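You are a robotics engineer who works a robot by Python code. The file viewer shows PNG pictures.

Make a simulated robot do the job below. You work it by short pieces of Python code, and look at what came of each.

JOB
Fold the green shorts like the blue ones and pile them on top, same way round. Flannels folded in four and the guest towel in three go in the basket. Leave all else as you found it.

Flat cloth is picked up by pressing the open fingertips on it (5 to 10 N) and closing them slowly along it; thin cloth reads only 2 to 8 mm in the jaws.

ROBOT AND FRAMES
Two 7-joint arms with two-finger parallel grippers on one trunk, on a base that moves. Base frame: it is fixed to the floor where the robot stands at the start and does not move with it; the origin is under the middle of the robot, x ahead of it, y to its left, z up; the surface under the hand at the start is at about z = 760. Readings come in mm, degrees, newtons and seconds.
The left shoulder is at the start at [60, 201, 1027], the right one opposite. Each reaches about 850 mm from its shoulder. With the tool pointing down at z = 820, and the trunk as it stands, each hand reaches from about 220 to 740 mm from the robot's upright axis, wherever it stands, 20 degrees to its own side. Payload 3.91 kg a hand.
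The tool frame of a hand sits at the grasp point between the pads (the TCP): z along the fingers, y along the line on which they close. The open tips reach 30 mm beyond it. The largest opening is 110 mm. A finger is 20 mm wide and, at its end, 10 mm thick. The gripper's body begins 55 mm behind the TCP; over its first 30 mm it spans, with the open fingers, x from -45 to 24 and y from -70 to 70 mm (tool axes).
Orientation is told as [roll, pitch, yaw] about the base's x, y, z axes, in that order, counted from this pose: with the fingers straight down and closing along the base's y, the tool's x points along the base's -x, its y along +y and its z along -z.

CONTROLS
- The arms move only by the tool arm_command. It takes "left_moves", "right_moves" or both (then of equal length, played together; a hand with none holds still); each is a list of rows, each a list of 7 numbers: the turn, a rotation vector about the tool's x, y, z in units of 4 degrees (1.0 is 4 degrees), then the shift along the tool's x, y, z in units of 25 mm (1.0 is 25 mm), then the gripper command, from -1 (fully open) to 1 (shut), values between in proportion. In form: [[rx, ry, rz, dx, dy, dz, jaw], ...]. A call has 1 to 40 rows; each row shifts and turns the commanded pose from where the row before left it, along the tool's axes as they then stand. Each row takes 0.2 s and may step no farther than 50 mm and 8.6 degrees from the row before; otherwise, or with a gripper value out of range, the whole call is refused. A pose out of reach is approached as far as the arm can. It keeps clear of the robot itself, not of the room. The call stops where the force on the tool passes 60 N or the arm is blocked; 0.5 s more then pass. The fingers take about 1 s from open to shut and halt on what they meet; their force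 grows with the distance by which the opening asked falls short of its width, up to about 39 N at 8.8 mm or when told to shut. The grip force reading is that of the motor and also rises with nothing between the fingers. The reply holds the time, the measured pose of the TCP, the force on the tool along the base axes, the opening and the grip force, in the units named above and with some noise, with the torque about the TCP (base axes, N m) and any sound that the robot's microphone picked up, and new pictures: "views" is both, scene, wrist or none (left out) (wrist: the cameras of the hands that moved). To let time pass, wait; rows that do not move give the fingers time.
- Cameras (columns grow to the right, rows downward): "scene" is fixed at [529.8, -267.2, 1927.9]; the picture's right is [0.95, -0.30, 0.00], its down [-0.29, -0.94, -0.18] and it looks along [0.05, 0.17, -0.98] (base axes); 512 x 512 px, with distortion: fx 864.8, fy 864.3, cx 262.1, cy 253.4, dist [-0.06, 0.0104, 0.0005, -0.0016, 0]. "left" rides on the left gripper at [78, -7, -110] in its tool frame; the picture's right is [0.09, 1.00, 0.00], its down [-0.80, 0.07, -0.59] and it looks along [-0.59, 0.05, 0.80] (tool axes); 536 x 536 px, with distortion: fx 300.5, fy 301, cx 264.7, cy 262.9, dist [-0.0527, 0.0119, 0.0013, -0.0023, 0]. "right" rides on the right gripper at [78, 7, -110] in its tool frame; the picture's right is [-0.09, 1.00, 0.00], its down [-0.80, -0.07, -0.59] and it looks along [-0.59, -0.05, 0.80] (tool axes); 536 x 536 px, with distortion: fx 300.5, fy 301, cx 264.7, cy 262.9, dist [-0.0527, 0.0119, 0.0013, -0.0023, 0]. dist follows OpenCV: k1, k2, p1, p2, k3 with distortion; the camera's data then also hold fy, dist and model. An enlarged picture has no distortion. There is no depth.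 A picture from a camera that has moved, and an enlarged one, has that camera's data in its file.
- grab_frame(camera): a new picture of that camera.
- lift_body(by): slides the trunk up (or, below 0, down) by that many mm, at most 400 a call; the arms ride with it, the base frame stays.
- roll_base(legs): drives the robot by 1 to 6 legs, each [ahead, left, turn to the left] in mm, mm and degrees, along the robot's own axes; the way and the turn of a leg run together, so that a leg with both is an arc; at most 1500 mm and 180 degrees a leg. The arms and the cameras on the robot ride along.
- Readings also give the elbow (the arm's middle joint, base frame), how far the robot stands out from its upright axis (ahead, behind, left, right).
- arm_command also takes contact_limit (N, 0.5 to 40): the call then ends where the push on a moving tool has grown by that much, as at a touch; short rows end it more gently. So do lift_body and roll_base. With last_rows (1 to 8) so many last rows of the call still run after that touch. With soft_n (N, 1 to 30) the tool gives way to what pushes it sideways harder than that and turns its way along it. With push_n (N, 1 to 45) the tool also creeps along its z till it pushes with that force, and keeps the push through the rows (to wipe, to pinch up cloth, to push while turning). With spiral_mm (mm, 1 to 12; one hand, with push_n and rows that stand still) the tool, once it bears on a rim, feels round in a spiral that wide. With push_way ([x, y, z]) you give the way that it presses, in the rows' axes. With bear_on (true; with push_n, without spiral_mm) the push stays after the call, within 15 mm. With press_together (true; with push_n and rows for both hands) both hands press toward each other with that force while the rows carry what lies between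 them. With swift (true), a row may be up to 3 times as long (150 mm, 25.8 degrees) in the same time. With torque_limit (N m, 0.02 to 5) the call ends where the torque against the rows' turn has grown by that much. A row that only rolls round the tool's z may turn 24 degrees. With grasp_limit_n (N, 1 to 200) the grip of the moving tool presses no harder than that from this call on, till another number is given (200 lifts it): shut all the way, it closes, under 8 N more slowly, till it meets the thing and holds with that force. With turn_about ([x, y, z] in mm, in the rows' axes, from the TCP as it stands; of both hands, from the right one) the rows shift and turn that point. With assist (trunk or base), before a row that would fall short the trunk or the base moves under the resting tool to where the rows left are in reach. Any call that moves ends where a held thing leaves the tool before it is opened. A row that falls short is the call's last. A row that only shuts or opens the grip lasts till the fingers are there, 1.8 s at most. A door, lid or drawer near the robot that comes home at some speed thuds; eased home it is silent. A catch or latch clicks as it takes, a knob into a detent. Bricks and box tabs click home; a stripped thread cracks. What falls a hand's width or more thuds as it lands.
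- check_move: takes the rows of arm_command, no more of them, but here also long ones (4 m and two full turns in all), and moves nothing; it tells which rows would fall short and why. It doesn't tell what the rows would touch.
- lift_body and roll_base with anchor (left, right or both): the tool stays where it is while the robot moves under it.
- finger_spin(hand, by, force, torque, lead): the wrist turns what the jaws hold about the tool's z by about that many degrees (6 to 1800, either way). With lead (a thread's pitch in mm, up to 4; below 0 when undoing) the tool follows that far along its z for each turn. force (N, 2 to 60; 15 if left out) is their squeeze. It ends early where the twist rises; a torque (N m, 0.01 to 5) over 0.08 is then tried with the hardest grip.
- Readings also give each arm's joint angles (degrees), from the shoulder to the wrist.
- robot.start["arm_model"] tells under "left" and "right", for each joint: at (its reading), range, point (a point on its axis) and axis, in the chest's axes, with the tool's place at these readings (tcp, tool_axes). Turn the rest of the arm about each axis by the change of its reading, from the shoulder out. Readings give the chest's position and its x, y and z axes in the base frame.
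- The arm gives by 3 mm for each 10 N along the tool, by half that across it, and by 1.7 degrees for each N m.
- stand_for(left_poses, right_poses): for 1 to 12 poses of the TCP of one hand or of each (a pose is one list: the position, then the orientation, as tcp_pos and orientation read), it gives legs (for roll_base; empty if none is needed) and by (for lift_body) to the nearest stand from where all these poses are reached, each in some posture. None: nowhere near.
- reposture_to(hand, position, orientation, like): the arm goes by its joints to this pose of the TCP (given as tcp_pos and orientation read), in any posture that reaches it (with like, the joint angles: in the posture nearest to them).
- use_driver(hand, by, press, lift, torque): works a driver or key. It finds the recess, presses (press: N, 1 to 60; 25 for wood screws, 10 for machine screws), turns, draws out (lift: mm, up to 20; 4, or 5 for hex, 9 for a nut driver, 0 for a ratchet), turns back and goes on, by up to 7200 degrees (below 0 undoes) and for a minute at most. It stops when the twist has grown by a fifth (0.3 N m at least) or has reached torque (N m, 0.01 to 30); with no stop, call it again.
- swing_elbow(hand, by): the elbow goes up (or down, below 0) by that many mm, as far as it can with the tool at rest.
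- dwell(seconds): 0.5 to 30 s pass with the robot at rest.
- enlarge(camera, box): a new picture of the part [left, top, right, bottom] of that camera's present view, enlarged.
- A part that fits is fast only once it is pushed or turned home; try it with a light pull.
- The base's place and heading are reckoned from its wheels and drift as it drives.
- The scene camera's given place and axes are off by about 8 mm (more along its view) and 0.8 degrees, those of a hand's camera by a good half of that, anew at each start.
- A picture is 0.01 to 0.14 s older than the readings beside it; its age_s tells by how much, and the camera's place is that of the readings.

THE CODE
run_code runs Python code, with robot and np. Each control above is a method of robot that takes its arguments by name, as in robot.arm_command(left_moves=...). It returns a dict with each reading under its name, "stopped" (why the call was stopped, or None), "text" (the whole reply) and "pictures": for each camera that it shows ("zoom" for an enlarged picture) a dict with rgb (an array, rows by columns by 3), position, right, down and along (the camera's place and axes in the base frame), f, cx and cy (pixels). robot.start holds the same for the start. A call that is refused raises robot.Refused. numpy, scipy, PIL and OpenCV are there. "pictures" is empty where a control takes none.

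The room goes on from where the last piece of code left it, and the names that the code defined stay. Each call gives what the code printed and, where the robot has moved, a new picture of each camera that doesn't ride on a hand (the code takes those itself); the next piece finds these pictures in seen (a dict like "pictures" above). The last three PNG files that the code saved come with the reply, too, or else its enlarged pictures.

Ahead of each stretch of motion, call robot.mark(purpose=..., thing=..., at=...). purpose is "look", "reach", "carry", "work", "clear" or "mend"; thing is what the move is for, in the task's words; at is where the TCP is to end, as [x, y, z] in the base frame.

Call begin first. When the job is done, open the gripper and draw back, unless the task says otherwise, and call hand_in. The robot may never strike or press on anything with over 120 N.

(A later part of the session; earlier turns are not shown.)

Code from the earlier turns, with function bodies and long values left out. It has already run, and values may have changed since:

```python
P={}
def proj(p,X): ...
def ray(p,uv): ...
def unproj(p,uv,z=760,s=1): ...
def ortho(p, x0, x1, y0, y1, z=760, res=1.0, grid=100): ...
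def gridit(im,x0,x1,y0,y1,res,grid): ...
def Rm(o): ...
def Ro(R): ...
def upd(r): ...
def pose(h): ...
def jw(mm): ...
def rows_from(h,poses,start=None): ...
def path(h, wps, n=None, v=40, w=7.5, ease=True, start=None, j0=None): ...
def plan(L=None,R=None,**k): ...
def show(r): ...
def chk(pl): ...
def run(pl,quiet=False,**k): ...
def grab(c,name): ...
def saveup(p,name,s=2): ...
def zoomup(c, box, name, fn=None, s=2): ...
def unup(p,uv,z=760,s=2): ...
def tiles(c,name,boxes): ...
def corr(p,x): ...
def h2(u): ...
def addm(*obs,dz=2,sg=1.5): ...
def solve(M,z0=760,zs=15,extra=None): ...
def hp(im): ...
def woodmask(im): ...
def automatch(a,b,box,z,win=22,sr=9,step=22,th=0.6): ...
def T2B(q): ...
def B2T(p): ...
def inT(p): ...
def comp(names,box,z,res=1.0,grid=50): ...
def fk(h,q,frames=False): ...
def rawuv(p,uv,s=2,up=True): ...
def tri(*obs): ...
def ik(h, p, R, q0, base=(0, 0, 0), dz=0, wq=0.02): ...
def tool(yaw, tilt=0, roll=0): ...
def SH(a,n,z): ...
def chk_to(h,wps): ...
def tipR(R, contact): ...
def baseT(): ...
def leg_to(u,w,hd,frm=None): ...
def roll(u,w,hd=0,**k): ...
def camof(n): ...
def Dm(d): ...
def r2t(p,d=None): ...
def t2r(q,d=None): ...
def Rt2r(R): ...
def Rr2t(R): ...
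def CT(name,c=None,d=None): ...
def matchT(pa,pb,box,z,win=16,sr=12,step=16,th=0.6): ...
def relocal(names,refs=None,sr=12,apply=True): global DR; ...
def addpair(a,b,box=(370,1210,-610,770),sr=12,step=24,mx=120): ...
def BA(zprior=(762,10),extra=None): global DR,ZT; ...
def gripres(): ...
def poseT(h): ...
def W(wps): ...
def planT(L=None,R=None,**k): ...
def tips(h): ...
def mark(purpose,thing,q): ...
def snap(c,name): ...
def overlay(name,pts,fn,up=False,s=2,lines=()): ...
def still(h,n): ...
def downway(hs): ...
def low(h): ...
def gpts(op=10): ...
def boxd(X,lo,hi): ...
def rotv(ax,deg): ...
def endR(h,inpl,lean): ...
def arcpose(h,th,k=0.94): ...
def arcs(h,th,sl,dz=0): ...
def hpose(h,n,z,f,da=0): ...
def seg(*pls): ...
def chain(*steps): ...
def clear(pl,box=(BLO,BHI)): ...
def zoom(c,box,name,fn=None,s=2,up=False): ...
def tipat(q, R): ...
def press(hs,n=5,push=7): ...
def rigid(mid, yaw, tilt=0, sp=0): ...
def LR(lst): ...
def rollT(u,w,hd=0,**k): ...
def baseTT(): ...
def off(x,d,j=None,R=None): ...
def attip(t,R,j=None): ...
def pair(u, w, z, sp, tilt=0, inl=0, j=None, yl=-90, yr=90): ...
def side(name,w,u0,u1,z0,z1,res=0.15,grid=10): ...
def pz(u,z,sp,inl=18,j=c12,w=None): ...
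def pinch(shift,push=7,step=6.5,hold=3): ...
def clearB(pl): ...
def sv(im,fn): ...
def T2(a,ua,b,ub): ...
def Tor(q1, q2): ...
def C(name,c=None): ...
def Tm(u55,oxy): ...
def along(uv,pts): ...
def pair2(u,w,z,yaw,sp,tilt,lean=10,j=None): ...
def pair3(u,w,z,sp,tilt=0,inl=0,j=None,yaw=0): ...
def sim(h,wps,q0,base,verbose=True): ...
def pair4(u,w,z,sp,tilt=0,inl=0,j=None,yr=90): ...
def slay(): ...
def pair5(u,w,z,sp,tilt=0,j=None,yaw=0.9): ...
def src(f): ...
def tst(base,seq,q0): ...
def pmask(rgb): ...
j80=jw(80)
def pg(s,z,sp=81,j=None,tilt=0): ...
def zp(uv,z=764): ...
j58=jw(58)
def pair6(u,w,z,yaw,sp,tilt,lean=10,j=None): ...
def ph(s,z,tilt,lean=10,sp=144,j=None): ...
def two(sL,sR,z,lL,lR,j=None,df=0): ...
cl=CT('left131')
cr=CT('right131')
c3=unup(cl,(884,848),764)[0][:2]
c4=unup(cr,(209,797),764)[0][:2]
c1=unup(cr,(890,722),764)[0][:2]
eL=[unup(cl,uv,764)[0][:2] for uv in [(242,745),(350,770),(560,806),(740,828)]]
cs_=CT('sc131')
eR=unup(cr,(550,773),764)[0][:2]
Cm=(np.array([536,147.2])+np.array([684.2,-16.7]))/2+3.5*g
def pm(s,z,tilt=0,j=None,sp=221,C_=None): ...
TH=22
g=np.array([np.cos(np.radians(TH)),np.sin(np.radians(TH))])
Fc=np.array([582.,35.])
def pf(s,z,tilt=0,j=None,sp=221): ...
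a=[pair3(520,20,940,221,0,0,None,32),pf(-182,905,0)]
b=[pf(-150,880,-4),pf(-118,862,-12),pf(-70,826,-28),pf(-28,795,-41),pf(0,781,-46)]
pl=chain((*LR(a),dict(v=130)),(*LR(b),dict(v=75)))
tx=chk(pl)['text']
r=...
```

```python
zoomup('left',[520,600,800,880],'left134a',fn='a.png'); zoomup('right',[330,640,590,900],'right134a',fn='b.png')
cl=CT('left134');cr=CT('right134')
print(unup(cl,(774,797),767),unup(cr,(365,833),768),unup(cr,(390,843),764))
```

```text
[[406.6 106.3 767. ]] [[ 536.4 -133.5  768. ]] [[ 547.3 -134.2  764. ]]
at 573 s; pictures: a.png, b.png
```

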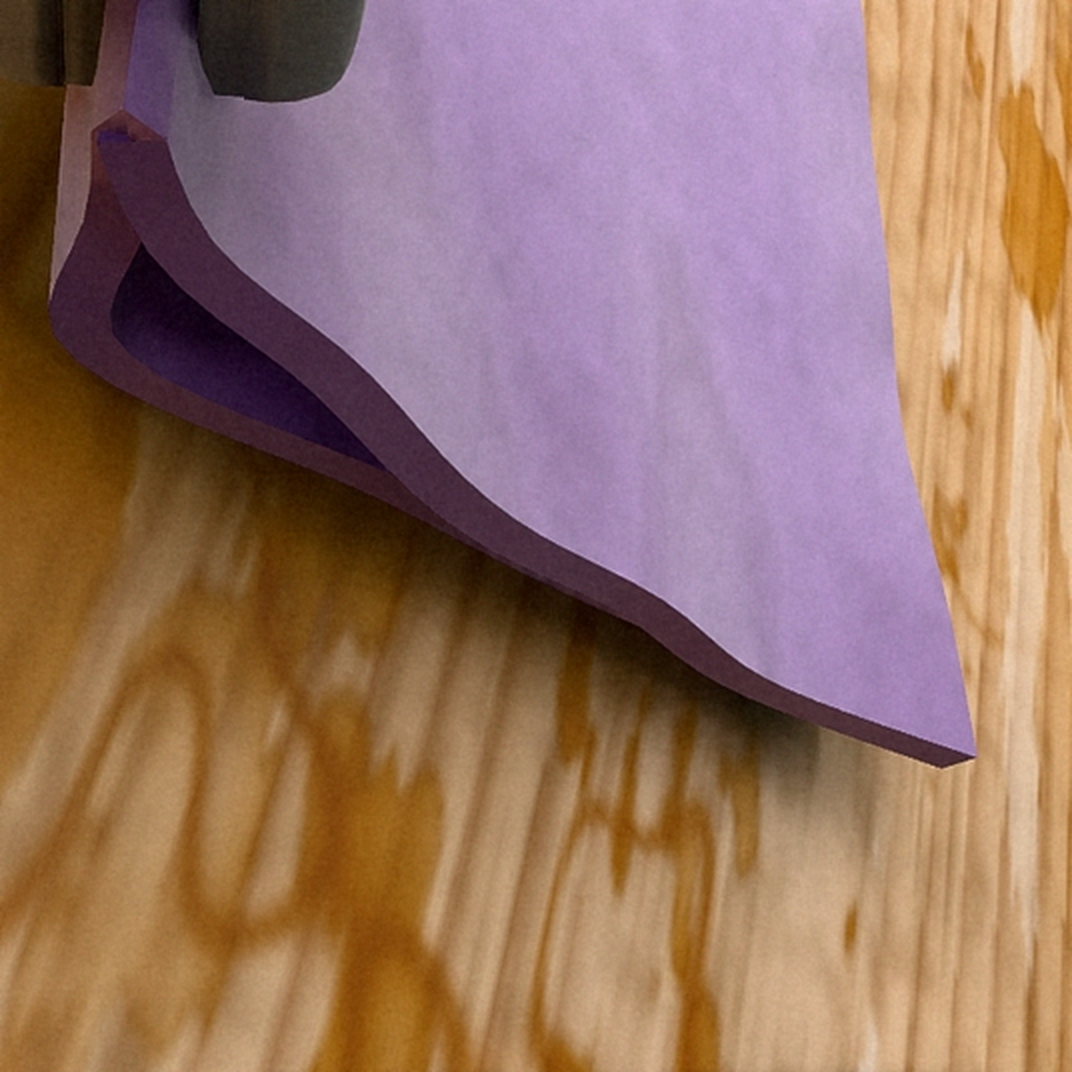

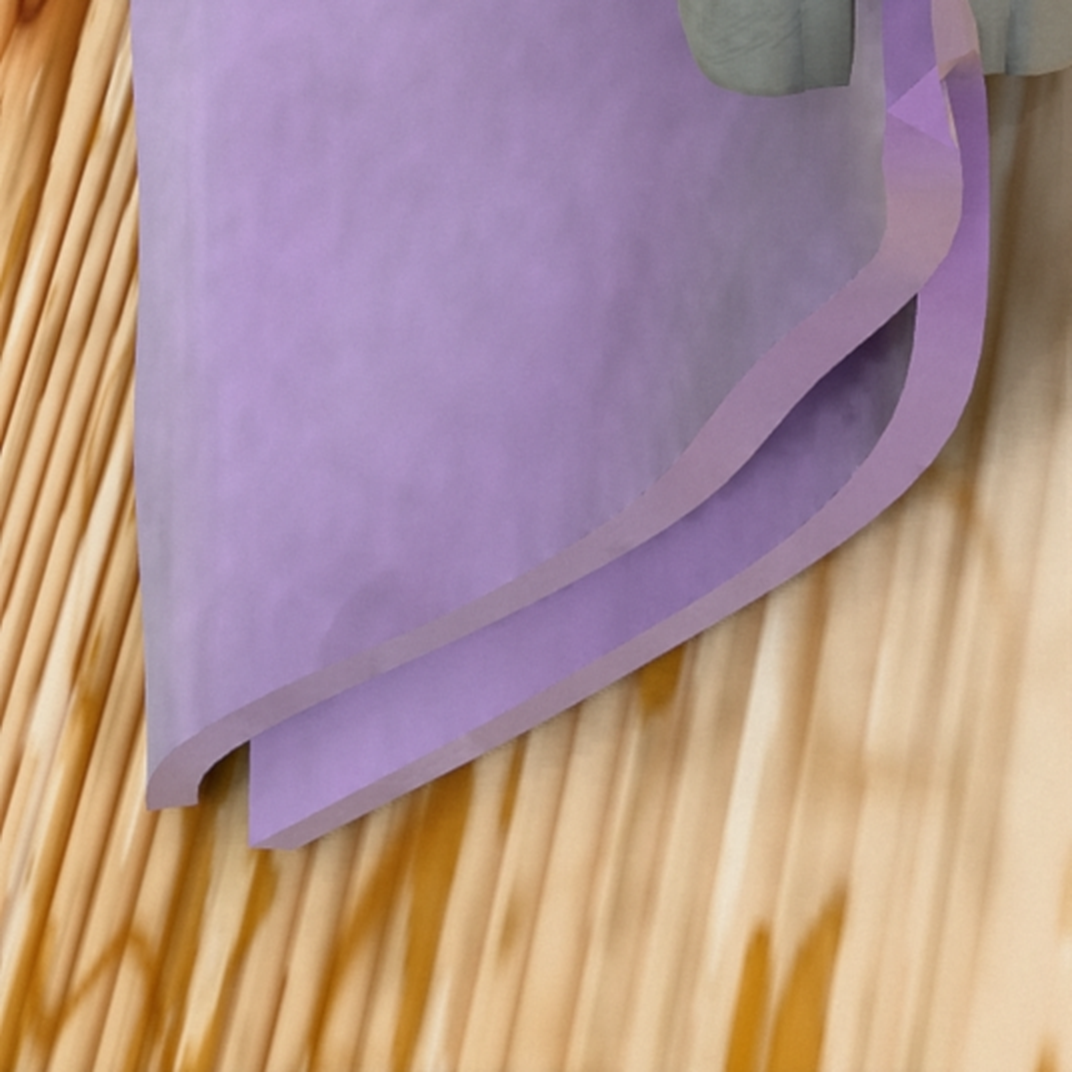

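```python
a=[pf(15,830,-28),pair3(650,85,900,221,-5,0,None,33),pair3(702,132,910,221,0,0,None,45)]
pl=planT(*LR(a),v=110)
tx=chk(pl)['text']; clearB(pl); print(tx[:400])
if 'every row' in tx:
    mark('work','purple flannel',[702,132,910])
    r=run(pl)
snap('left','left135'); snap('right','right135')
zoomup('left',[380,540,760,920],'left135a',fn='a.png'); zoomup('right',[350,540,730,920],'right135a',fn='b.png')
```

```text
every row is in reach
left 9 rows {'near': 356, 'far': 349, 'left': 314, 'right': 690} min z 783.3
right 9 rows {'near': 260, 'far': 92, 'left': 91, 'right': 451} min z 783.2
hands apart 103
every row is in reach
t 575.7 stopped: None
  left [663.4, 1.0, 940.0] [-0.2, 0.0, -63.5] F [-0.2, 0.4, -0.2] open 4.1 gf 38.5 J [-23.1, 30.5, -26.4, 97.8, -8.5, 54.6, -39.9] el [428.0, 104.1, 1323.0]
  right [760.7, -196.6, 939.5] [0.4, -0.1, 116.5] F [0.5, -0.1, -0.2] open 4.8 gf 38.9 J [-22.9, 77.5, 19.6, 23.8, -36.7, 90.9, -103.0] el [456.0, -269.0, 1139.0]
  base [142.9, -52.8, -18.5] trunk [-471.0, 119.0] out [700.0, 290.0, 290.0, 290.0]
at 578 s; pictures: scene, a.png, b.png
```

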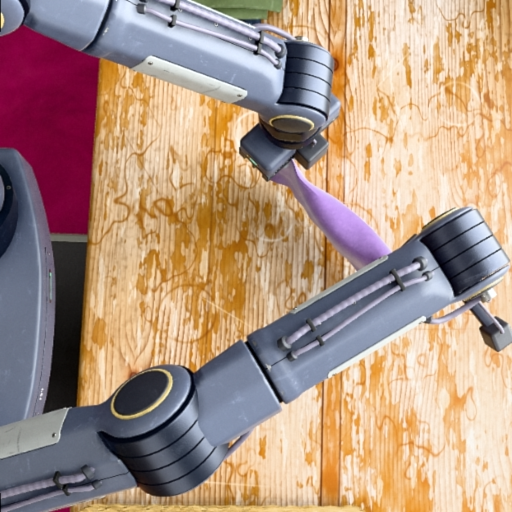

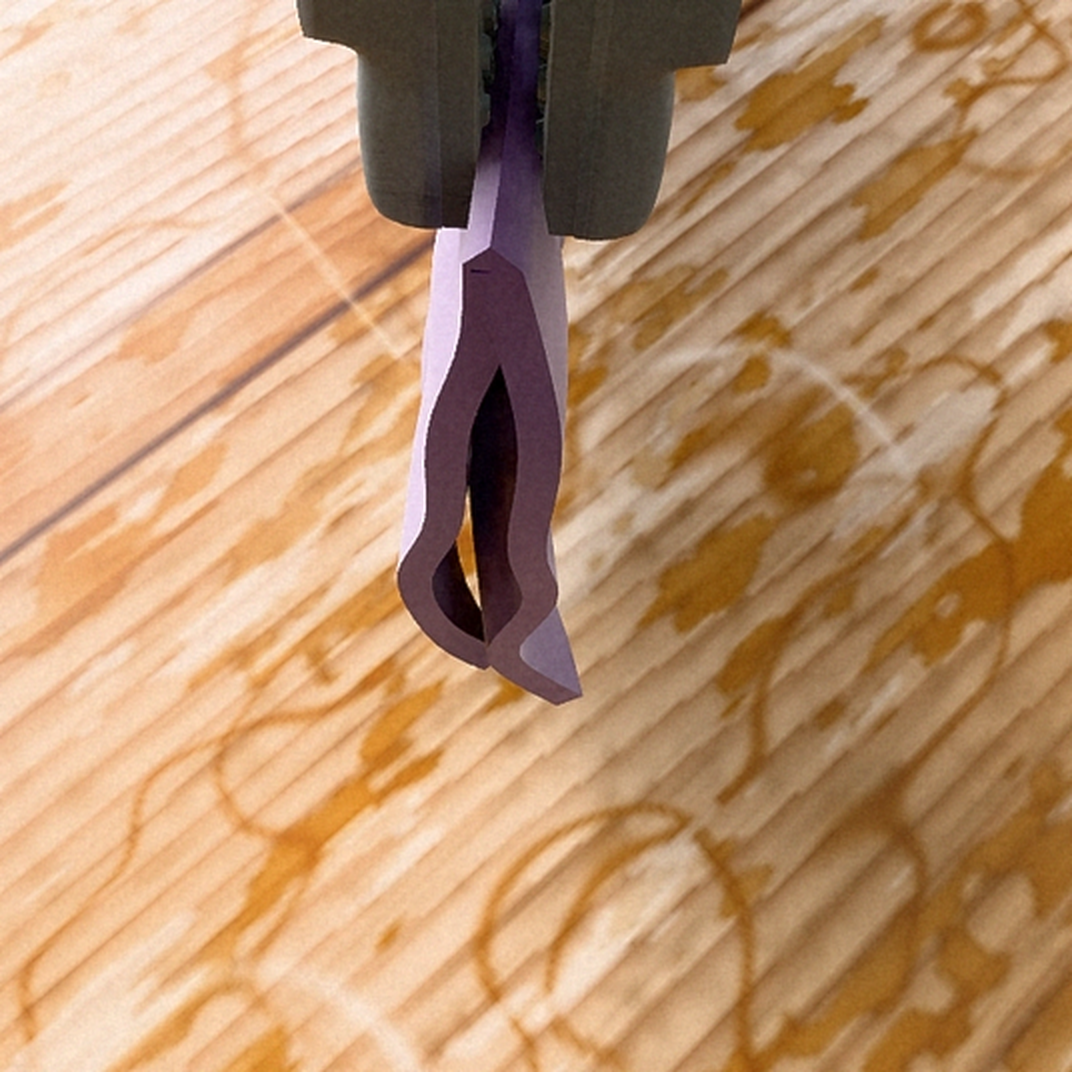

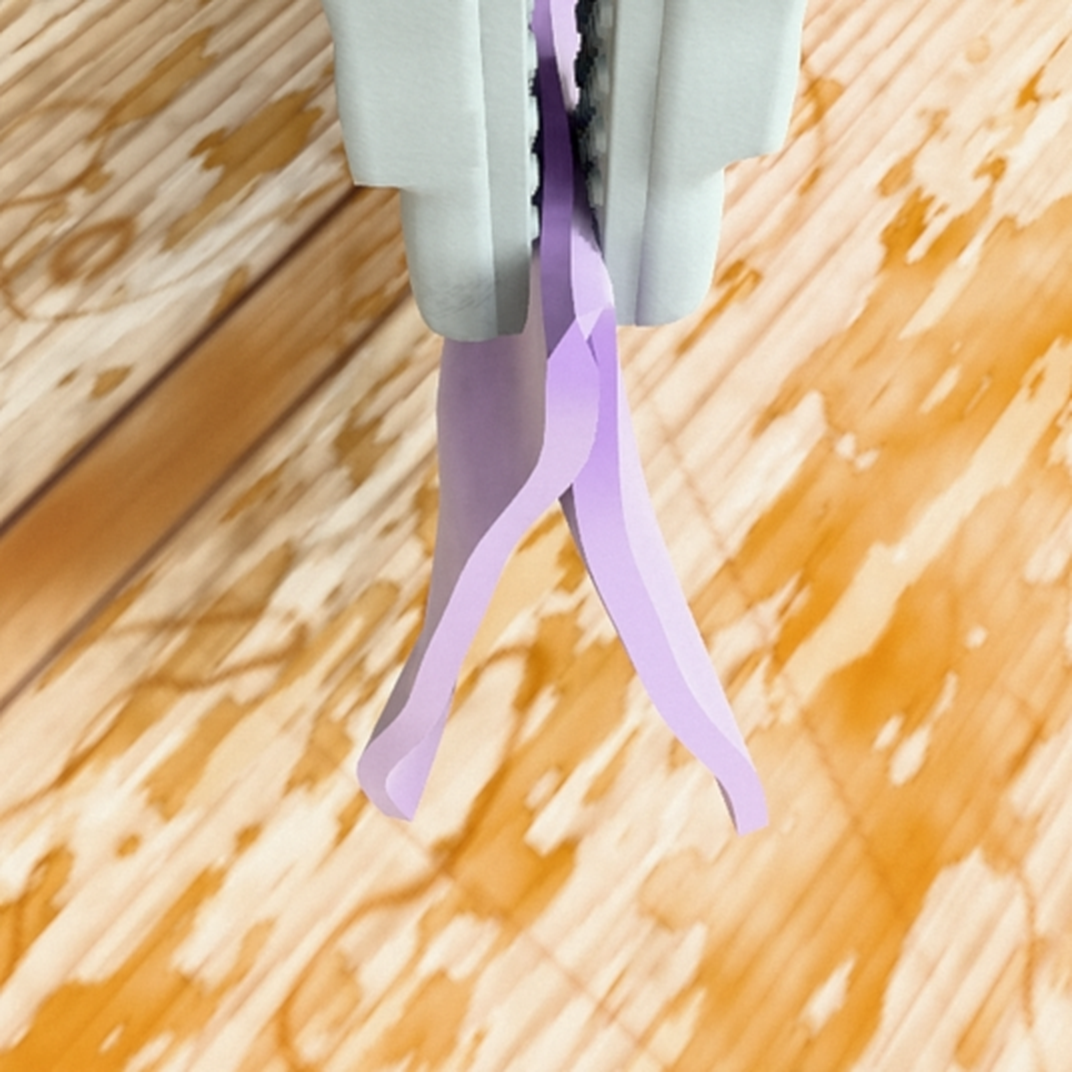

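```python
TH=45; g=np.array([np.cos(np.radians(TH)),np.sin(np.radians(TH))]); Fc=np.array([702.,132.])
b=[pf(-30,886,4),pf(-68,868,12),pf(-118,830,28),pf(-162,796,42),pf(-192,781,48)]
pl=planT(*LR(b),v=75)
tx=chk(pl)['text']; clearB(pl); print(tx[:400])
if 'every row' in tx:
    mark('work','purple flannel',[*(Fc-192*g),781])
    r=run(pl)
snap('left','left136'); snap('right','right136'); snap('scene','sc136')
zoomup('left',[290,580,620,910],'left136a',fn='a.png'); zoomup('right',[490,600,820,930],'right136a',fn='b.png')
```

```text
left hand would fall short: row 7 (row 7: the arm would meet the robot's body; short by 12.0 mm and 2.0 degrees; the last pose is in reach with the trunk moved by -50.0 mm; with assist the robot looks for a place from which the rows are in reach)
left 7 rows {'near': 122, 'far': 328, 'left': 122, 'right': 484} min z 774.9
right 7 rows {'near': 88, 'far': 71, 'left': 0, 'right': 331} min z 774.9
hands apart 103
left hand would fall short: row 7 (row 7: the arm would meet the robot's body; short by 12.0 mm and 2.0 degrees; the last pose is in reach with the trunk moved by -50.0 mm; with assist the robot looks for a place from which the rows are in reach)
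at 578 s; pictures: scene, a.png, b.png
```

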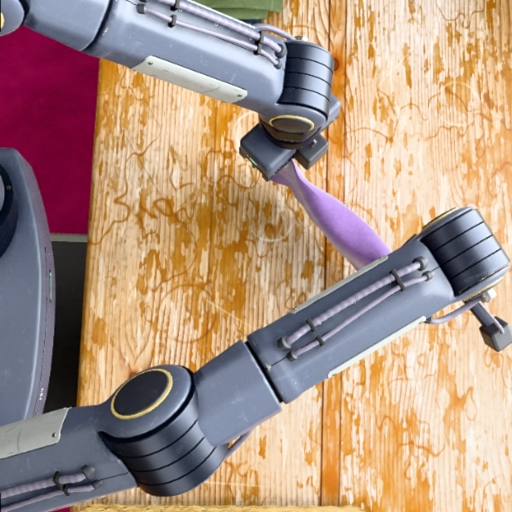

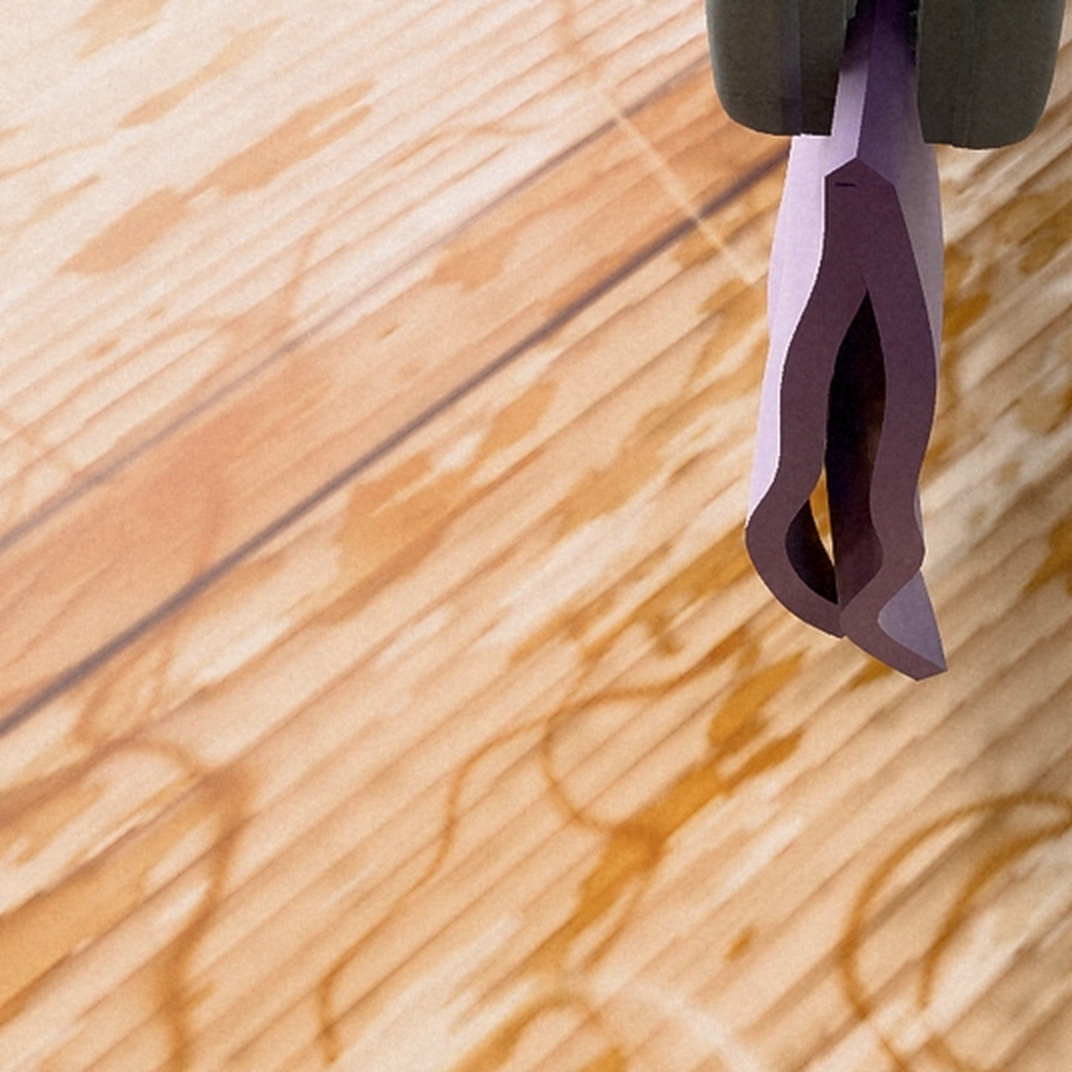

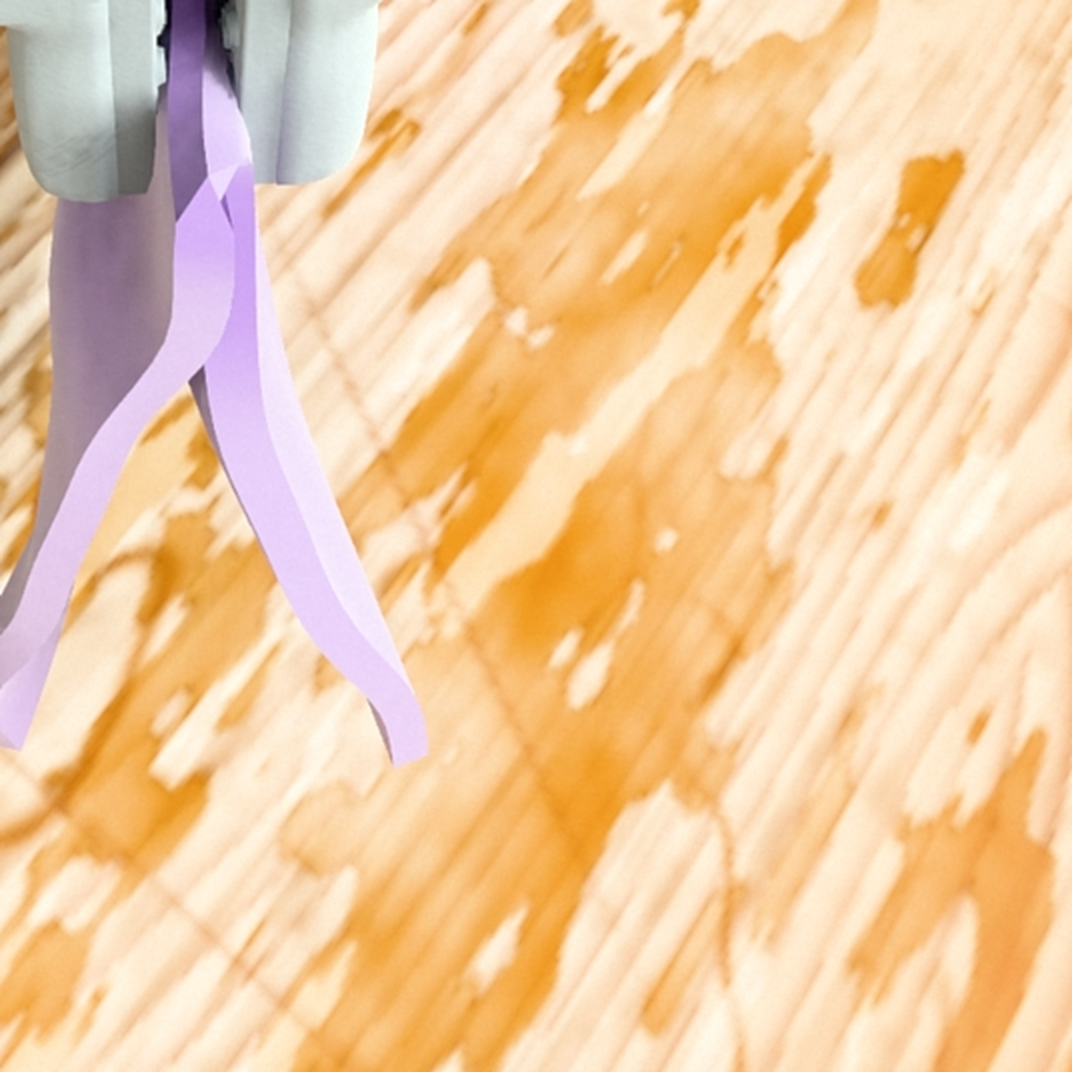

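```python
for TH,Fc in [(30,np.array([765.,155.])),(25,np.array([775.,140.]))]:
    g=np.array([np.cos(np.radians(TH)),np.sin(np.radians(TH))])
    a=[pf(0,908,12)]
    b=[pf(-30,886,14),pf(-68,868,19),pf(-118,830,31),pf(-160,796,42),pf(-188,781,47)]
    wd=[pf(-188,782,47,jw(20)),pf(-188-30,782+28,47,jw(20))]
    pl=chain((*LR(a),dict(v=80)),(*LR(b),dict(v=75)))
    tx=chk(chain((*LR(a),dict(v=80)),(*LR(b),dict(v=75)),(*LR(wd),dict(v=75))))['text']; clearB(pl)
    if 'every row' in tx: break
print(TH,Fc)
```

```text
every row is in reach
left 11 rows {'near': 236, 'far': 365, 'left': 235, 'right': 603} min z 775.1
right 11 rows {'near': 105, 'far': 104, 'left': 14, 'right': 390} min z 775.1
hands apart 102
30 [765. 155.]
at 578 s; pictures: scene
```

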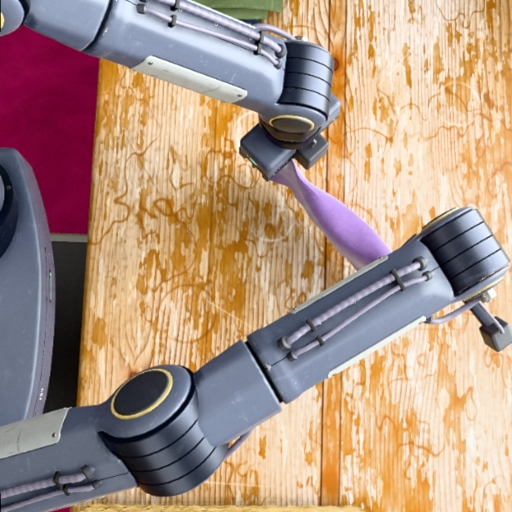

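```python
TH=28; Fc=np.array([760.,180.]); g=np.array([np.cos(np.radians(TH)),np.sin(np.radians(TH))])
a=[pf(0,908,12)]
b=[pf(-30,886,14),pf(-68,868,19),pf(-118,830,31),pf(-160,796,42),pf(-188,781,47)]
wd=[pf(-188,782,47,jw(20)),pf(-188-28,782+30,44,jw(20))]
pl=chain((*LR(a),dict(v=80)),(*LR(b),dict(v=75)))
pla=chain((*LR(a),dict(v=80)),(*LR(b),dict(v=75)),(*LR(wd),dict(v=75)))
tx=chk(pla)['text']; clearB(pla)
if 'every row' in tx:
    mark('work','purple flannel',[*(Fc-188*g),781])
    r=run(pl)
    snap('left','left136'); snap('right','right136'); snap('scene','sc136')
    zoomup('left',[290,580,620,910],'left136a',fn='a.png'); zoomup('right',[490,600,820,930],'right136a',fn='b.png')
```

```text
every row is in reach
left 12 rows {'near': 271, 'far': 396, 'left': 271, 'right': 640} min z 775.1
right 12 rows {'near': 119, 'far': 130, 'left': 43, 'right': 412} min z 775.1
hands apart 101
t 582.2 stopped: None
  left [555.6, 2.9, 801.5] [46.9, -0.1, -80.3] F [-0.7, 0.3, 0.4] open 3.7 gf 38.9 J [-19.4, 57.6, -2.4, 141.1, -129.6, 67.8, 87.8] el [513.0, 8.0, 1230.0]
  right [592.9, -214.9, 800.9] [-47.1, 0.1, 99.8] F [0.9, -0.2, -0.3] open 4.6 gf 39.4 J [-59.2, 75.5, -49.1, 121.3, -24.4, -46.6, -46.4] el [371.0, -93.0, 1203.0]
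  base [142.9, -52.8, -18.5] trunk [-471.0, 119.0] out [510.0, 290.0, 290.0, 300.0]
at 582 s; pictures: scene, a.png, b.png
```

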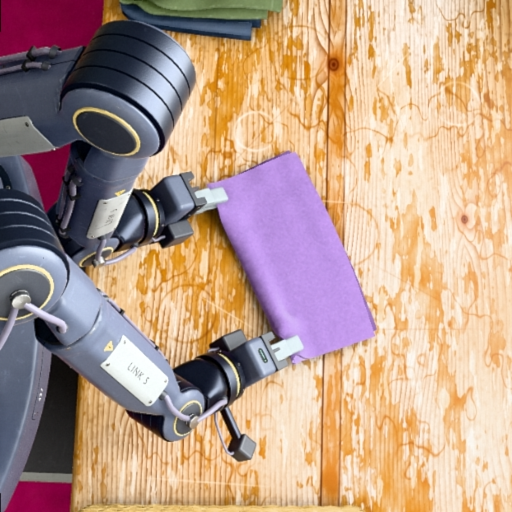

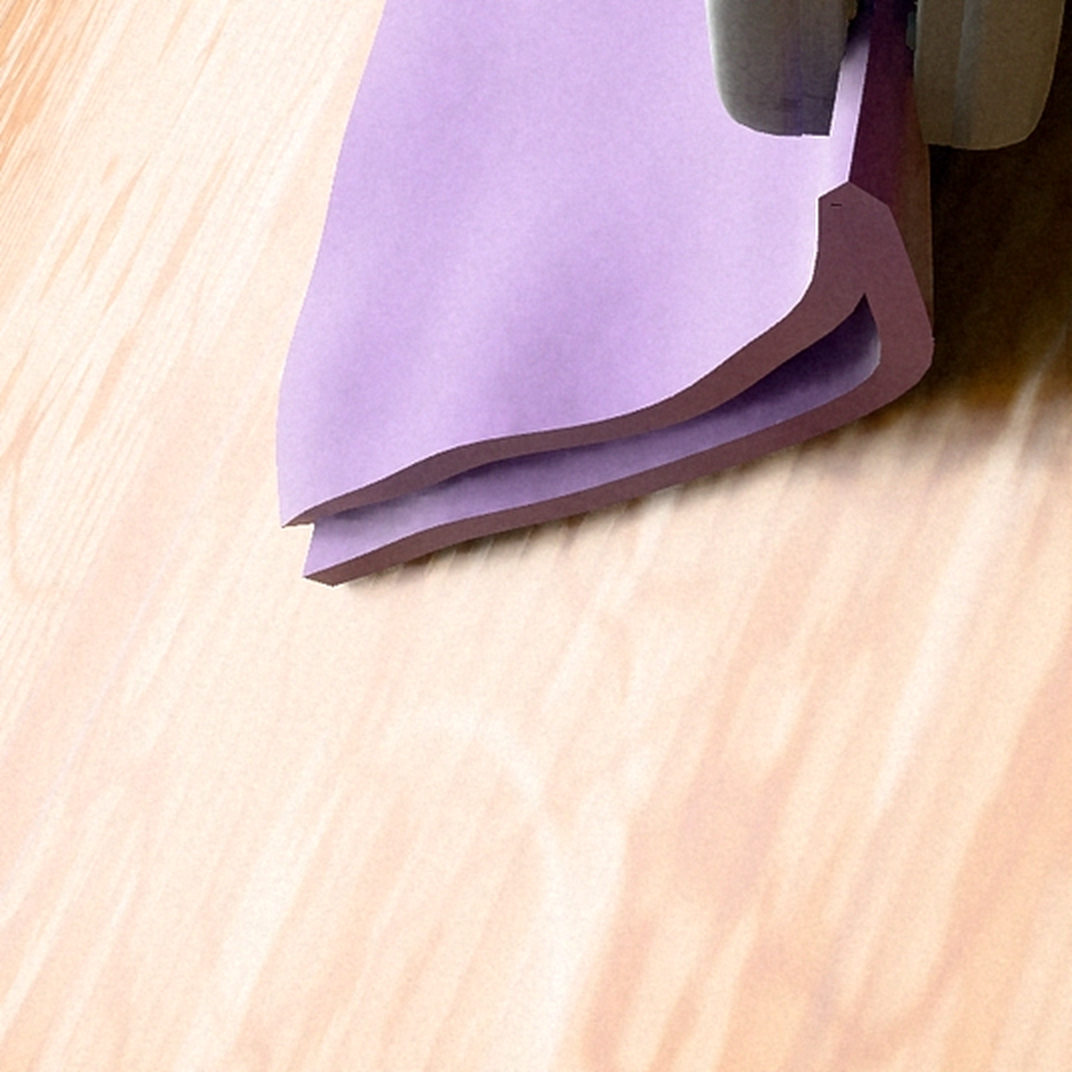

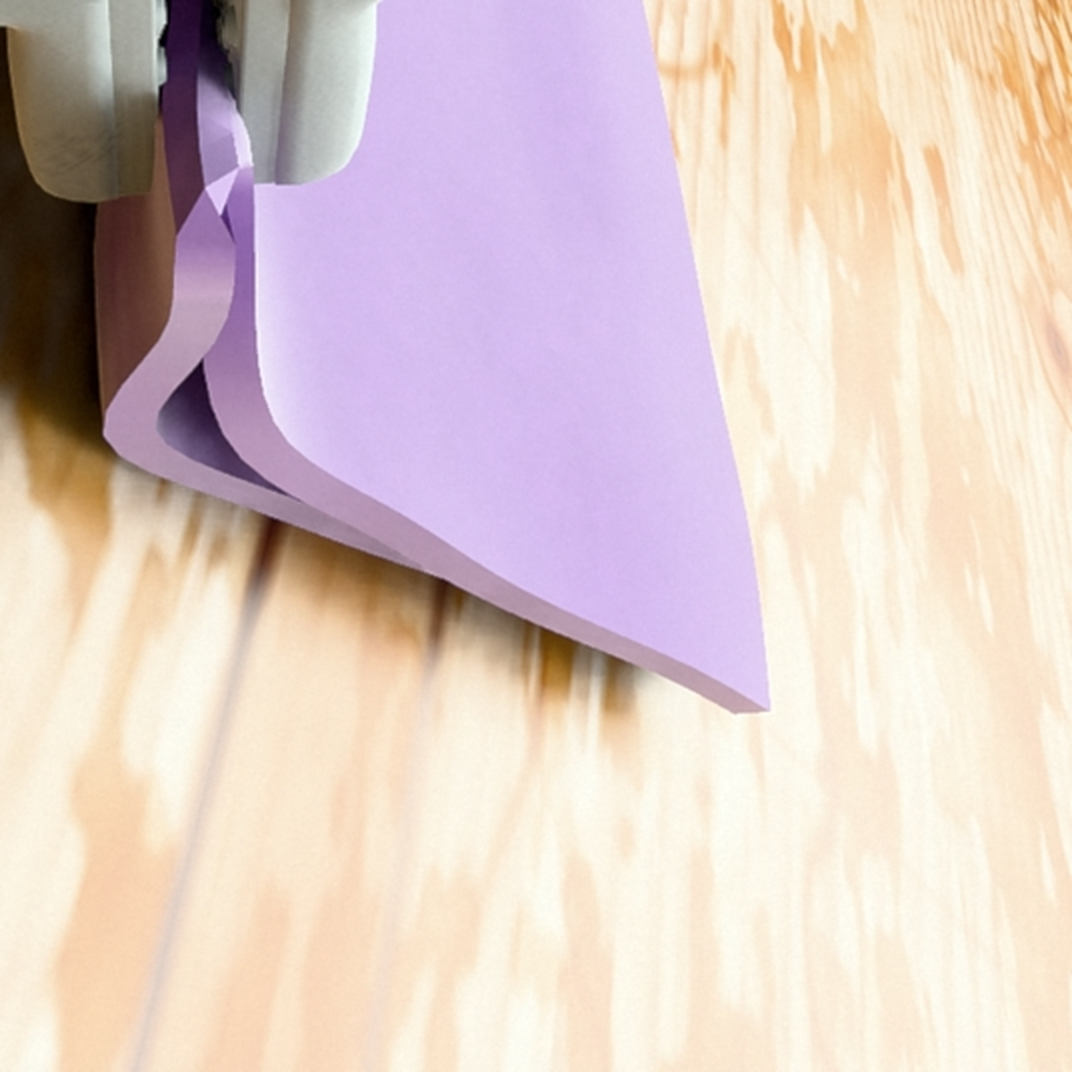

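```python
Sc=Fc-188*g+62*g; print(Sc)
j20=jw(20)
o_=[pf(-188,782,47,j20)]
wd=[pf(-188-24,782+26,45,j20),pf(-205,860,25,jw(35))]
nL=np.array([-g[1],g[0]])
def hp_(pos,z,yaw,lean=0,j=None): return attip([pos[0],pos[1],z],tool(yaw,lean,0),j)
Lw=[w_['left'] for w_ in wd]+[hp_(Sc+95*nL+15*g,885,-95,3,jw(55)),hp_(Sc+35*nL+70*g,870,-135,6,jw(70)),pair3(Sc[0],Sc[1],850,110,0,8,j80,-62)['left']]
Rw=[w_['right'] for w_ in wd]+[hp_(Sc-95*nL-60*g,885,85,3,jw(55)),hp_(Sc-35*nL-75*g,870,45,6,jw(70)),pair3(Sc[0],Sc[1],850,110,0,8,j80,-62)['right']]
pl=chain((*LR(o_),dict(n=3)),(Lw,Rw,dict(v=130)))
tx=chk(pl)['text']; clearB(pl)
```

```text
[648.7 120.8]
every row is in reach
left 20 rows {'near': 271, 'far': 305, 'left': 271, 'right': 641} min z 768.7
right 20 rows {'near': 118, 'far': 136, 'left': 43, 'right': 414} min z 768.7
hands apart 45
at 582 s; pictures: scene
```

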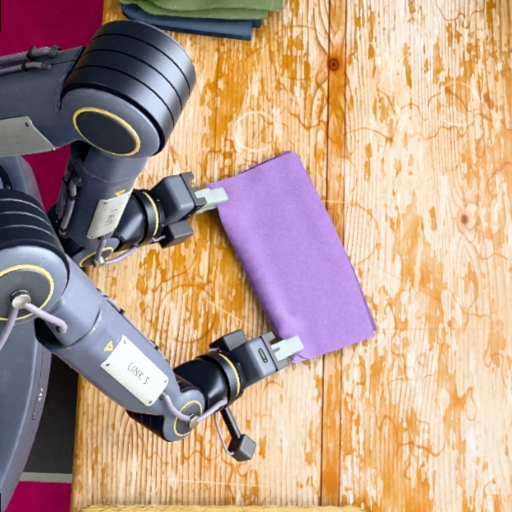

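```python
mark('reach','purple flannel',[*Sc,850])
r=run(pl)
snap('left','left137'); saveup(P['left137'],'l137.png',2); snap('right','right137'); saveup(P['right137'],'r137.png',2); snap('scene','sc137')
print(tips('left'),tips('right'))
```

```text
t 587.6 stopped: None
  left [714.7, -81.5, 879.5] [-0.1, -7.9, -170.3] F [0.2, 0.2, 0.2] open 78.5 gf 0.1 J [9.5, 52.7, 26.5, 75.2, -38.3, 70.8, -123.3] el [554.0, 141.0, 1204.0]
  right [598.4, -101.6, 880.2] [0.2, -8.1, 9.7] F [0.7, -0.2, 0.1] open 78.7 gf 0.1 J [-40.5, 53.3, -2.8, 90.0, -21.7, 43.2, 25.8] el [363.0, -237.0, 1278.0]
  base [142.9, -52.8, -18.5] trunk [-471.0, 119.0] out [660.0, 290.0, 390.0, 300.0]
[696.7 146.8 849.8] [600.1  94.9 850.5]
at 588 s; pictures: scene, l137.png, r137.png
```

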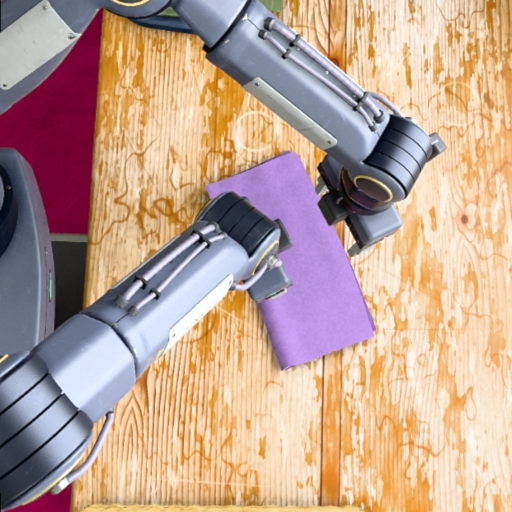

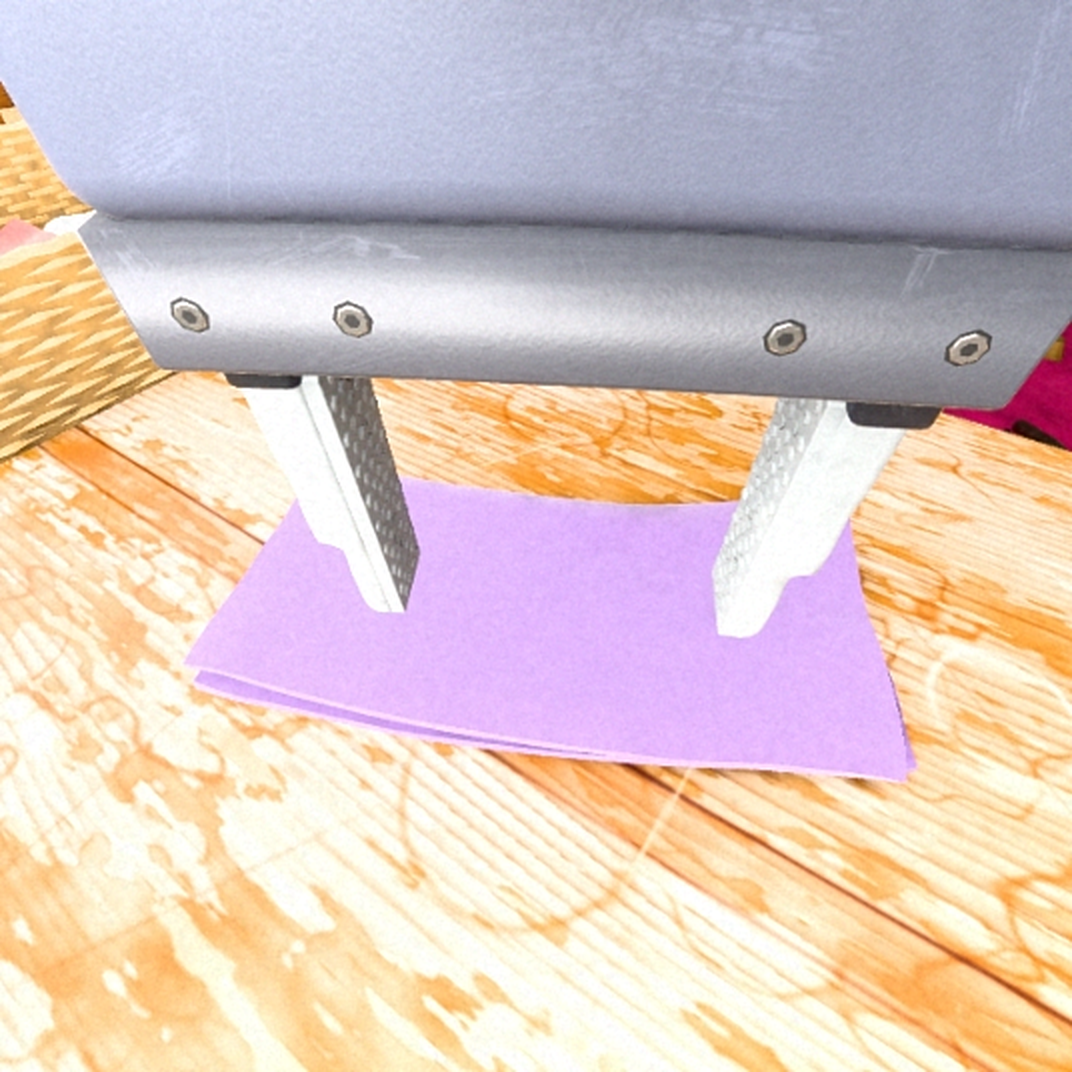

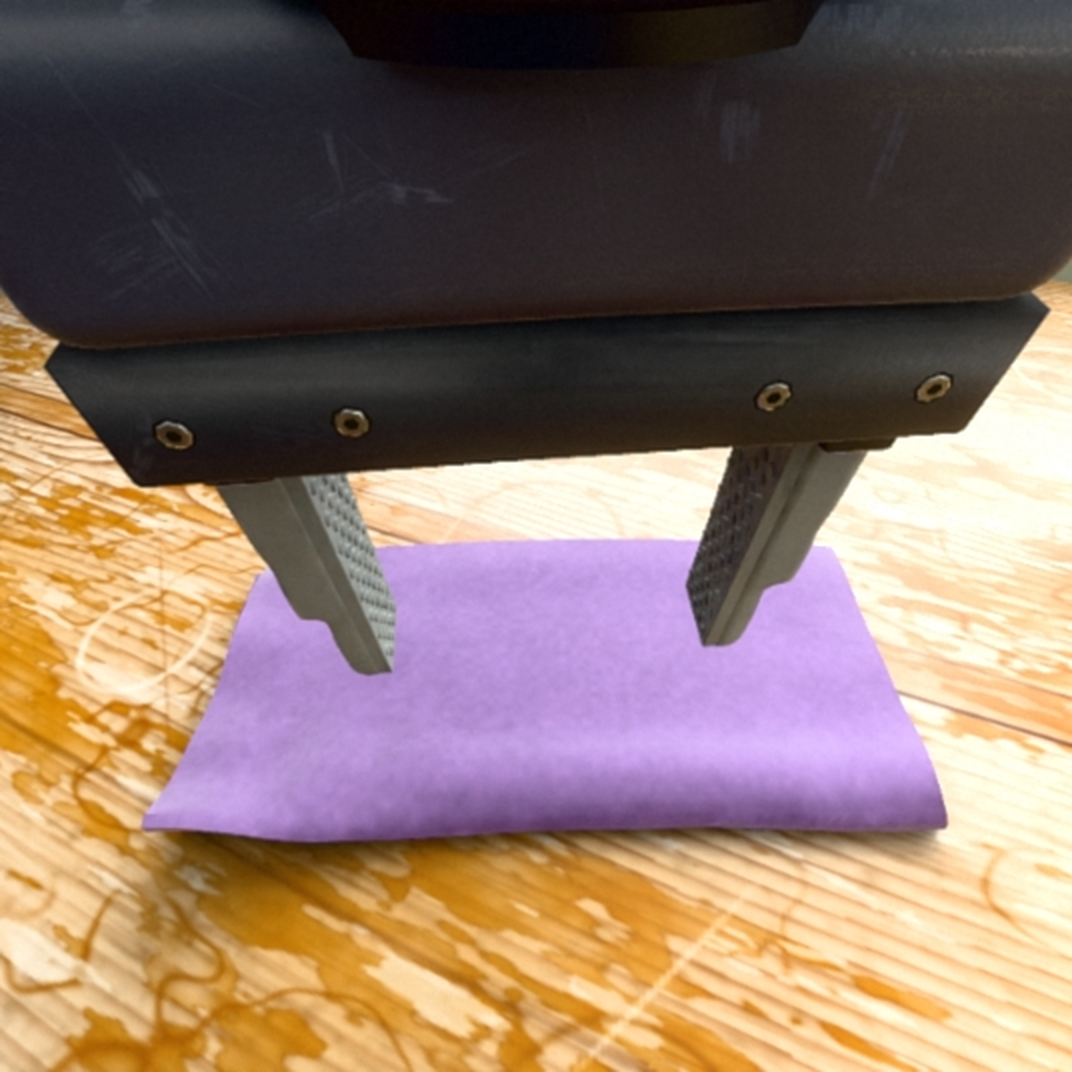

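```python
cl=CT('left137');cr=CT('right137');cs_=CT('sc137')
def tri2(cu,uv,cs,uvs): return tri((cu,rawuv(cu,uv,2,True)),(cs,np.array(uvs,float)))
print('top A',T2(cl,(185,663),cr,(832,547)),'top B',T2(cl,(906,779),cr,(256,577)))
print('botA',unup(cl,(196,680),764),'botB',unup(cl,(916,766),764))
print('foldB',tri2(cr,(143,826),cs_,(207,186)),'foldA',tri2(cr,(947,825),cs_,(282,369.5)))
for z in (770,780): print(unup(cr,(143,826),z),unup(cr,(947,825),z),unup(cr,(545,830),z))
print('open mid',unup(cl,(545,745),768),unup(cl,(520,750),764))
```

```text
top A (array([751.8,   9.1, 769.2]), [0.5, 0.5]) top B (array([635.3, 263.9, 759.7]), [1.9, 1.9])
botA [[753.2  15.7 764. ]] botB [[632.7 263.  764. ]]
foldB (array([523.1, 203.1, 783.7]), [1.2, 1.2]) foldA (array([631.5, -39.9, 766.3]), [0.2, 0.2])
[[522.7 213.8 770. ]] [[629.3 -38.3 770. ]] [[577.3  86.2 770. ]]
[[522.2 206.2 780. ]] [[623.7 -33.8 780. ]] [[574.1  84.7 780. ]]
open mid [[699.8 147.2 768. ]] [[704.8 139.7 764. ]]
at 588 s; pictures: none, as the robot has not moved
```

```python
TH2=-64.8; C2=np.array([635.6,118.4])
pl=planT(*LR([pair3(*C2,800,85,0,8.5,j80,TH2),pair3(*C2,773,84,0,8.5,j80,TH2)]),v=80)
tx=chk(pl)['text']; clearB(pl)
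if 'every row' in tx:
    mark('work','purple flannel',[*C2,768])
    r=run(pl,quiet=True)
    press(['left','right'],n=3,push=8)
    r=pinch({'left':[0,0,0],'right':[0,0,0]},push=8.5,step=5.5)
snap('left','left138'); saveup(P['left138'],'l138.png',2); snap('right','right138'); saveup(P['right138'],'r138.png',2)
```

```text
every row is in reach
left 2 rows {'near': 390, 'far': 288, 'left': 281, 'right': 659} min z 773.5
right 2 rows {'near': 249, 'far': 278, 'left': 233, 'right': 608} min z 773.5
hands apart 20
t 589.4 stopped: None
  left [689.4, -84.6, 797.8] [0.2, -8.3, -173.4] F [-0.1, 1.3, 6.4] open 78.5 gf 0.2 J [10.8, 59.0, 23.6, 81.2, -42.6, 59.8, -122.1] el [572.0, 133.0, 1173.0]
  right [598.0, -94.8, 797.3] [0.0, -8.7, 6.9] F [-0.1, -0.3, 9.3] open 78.7 gf 0.1 J [-41.2, 63.7, -6.4, 90.2, -22.9, 32.0, 31.3] el [397.0, -206.0, 1237.0]
  base [142.9, -52.8, -18.5] trunk [-471.0, 119.0] out [640.0, 290.0, 390.0, 300.0]
{'left': (array([673.5, 135.8, 768.1]), np.float64(767.0)), 'right': (array([598. , 101. , 767.6]), np.float64(766.4))}
t 593.8 stopped: None
  left [689.8, -84.7, 797.6] [0.2, -8.3, -173.6] F [-1.6, 0.4, 9.3] open 8.2 gf 35.9 J [10.8, 59.0, 23.6, 81.1, -42.6, 59.9, -122.3] el [572.0, 133.0, 1172.0]
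  right [599.0, -95.5, 797.4] [0.0, -8.8, 6.6] F [1.7, -0.7, 6.8] open 8.8 gf 33.7 J [-41.3, 63.7, -6.5, 90.1, -22.8, 32.0, 31.4] el [397.0, -206.0, 1236.0]
  base [142.9, -52.8, -18.5] trunk [-471.0, 119.0] out [640.0, 290.0, 390.0, 300.0]
{'left': (array([673.9, 135.8, 767.9]), np.float64(766.8)), 'right': (array([599.2, 100.7, 767.8]), np.float64(766.5))}
at 594 s; pictures: scene, l138.png, r138.png
```

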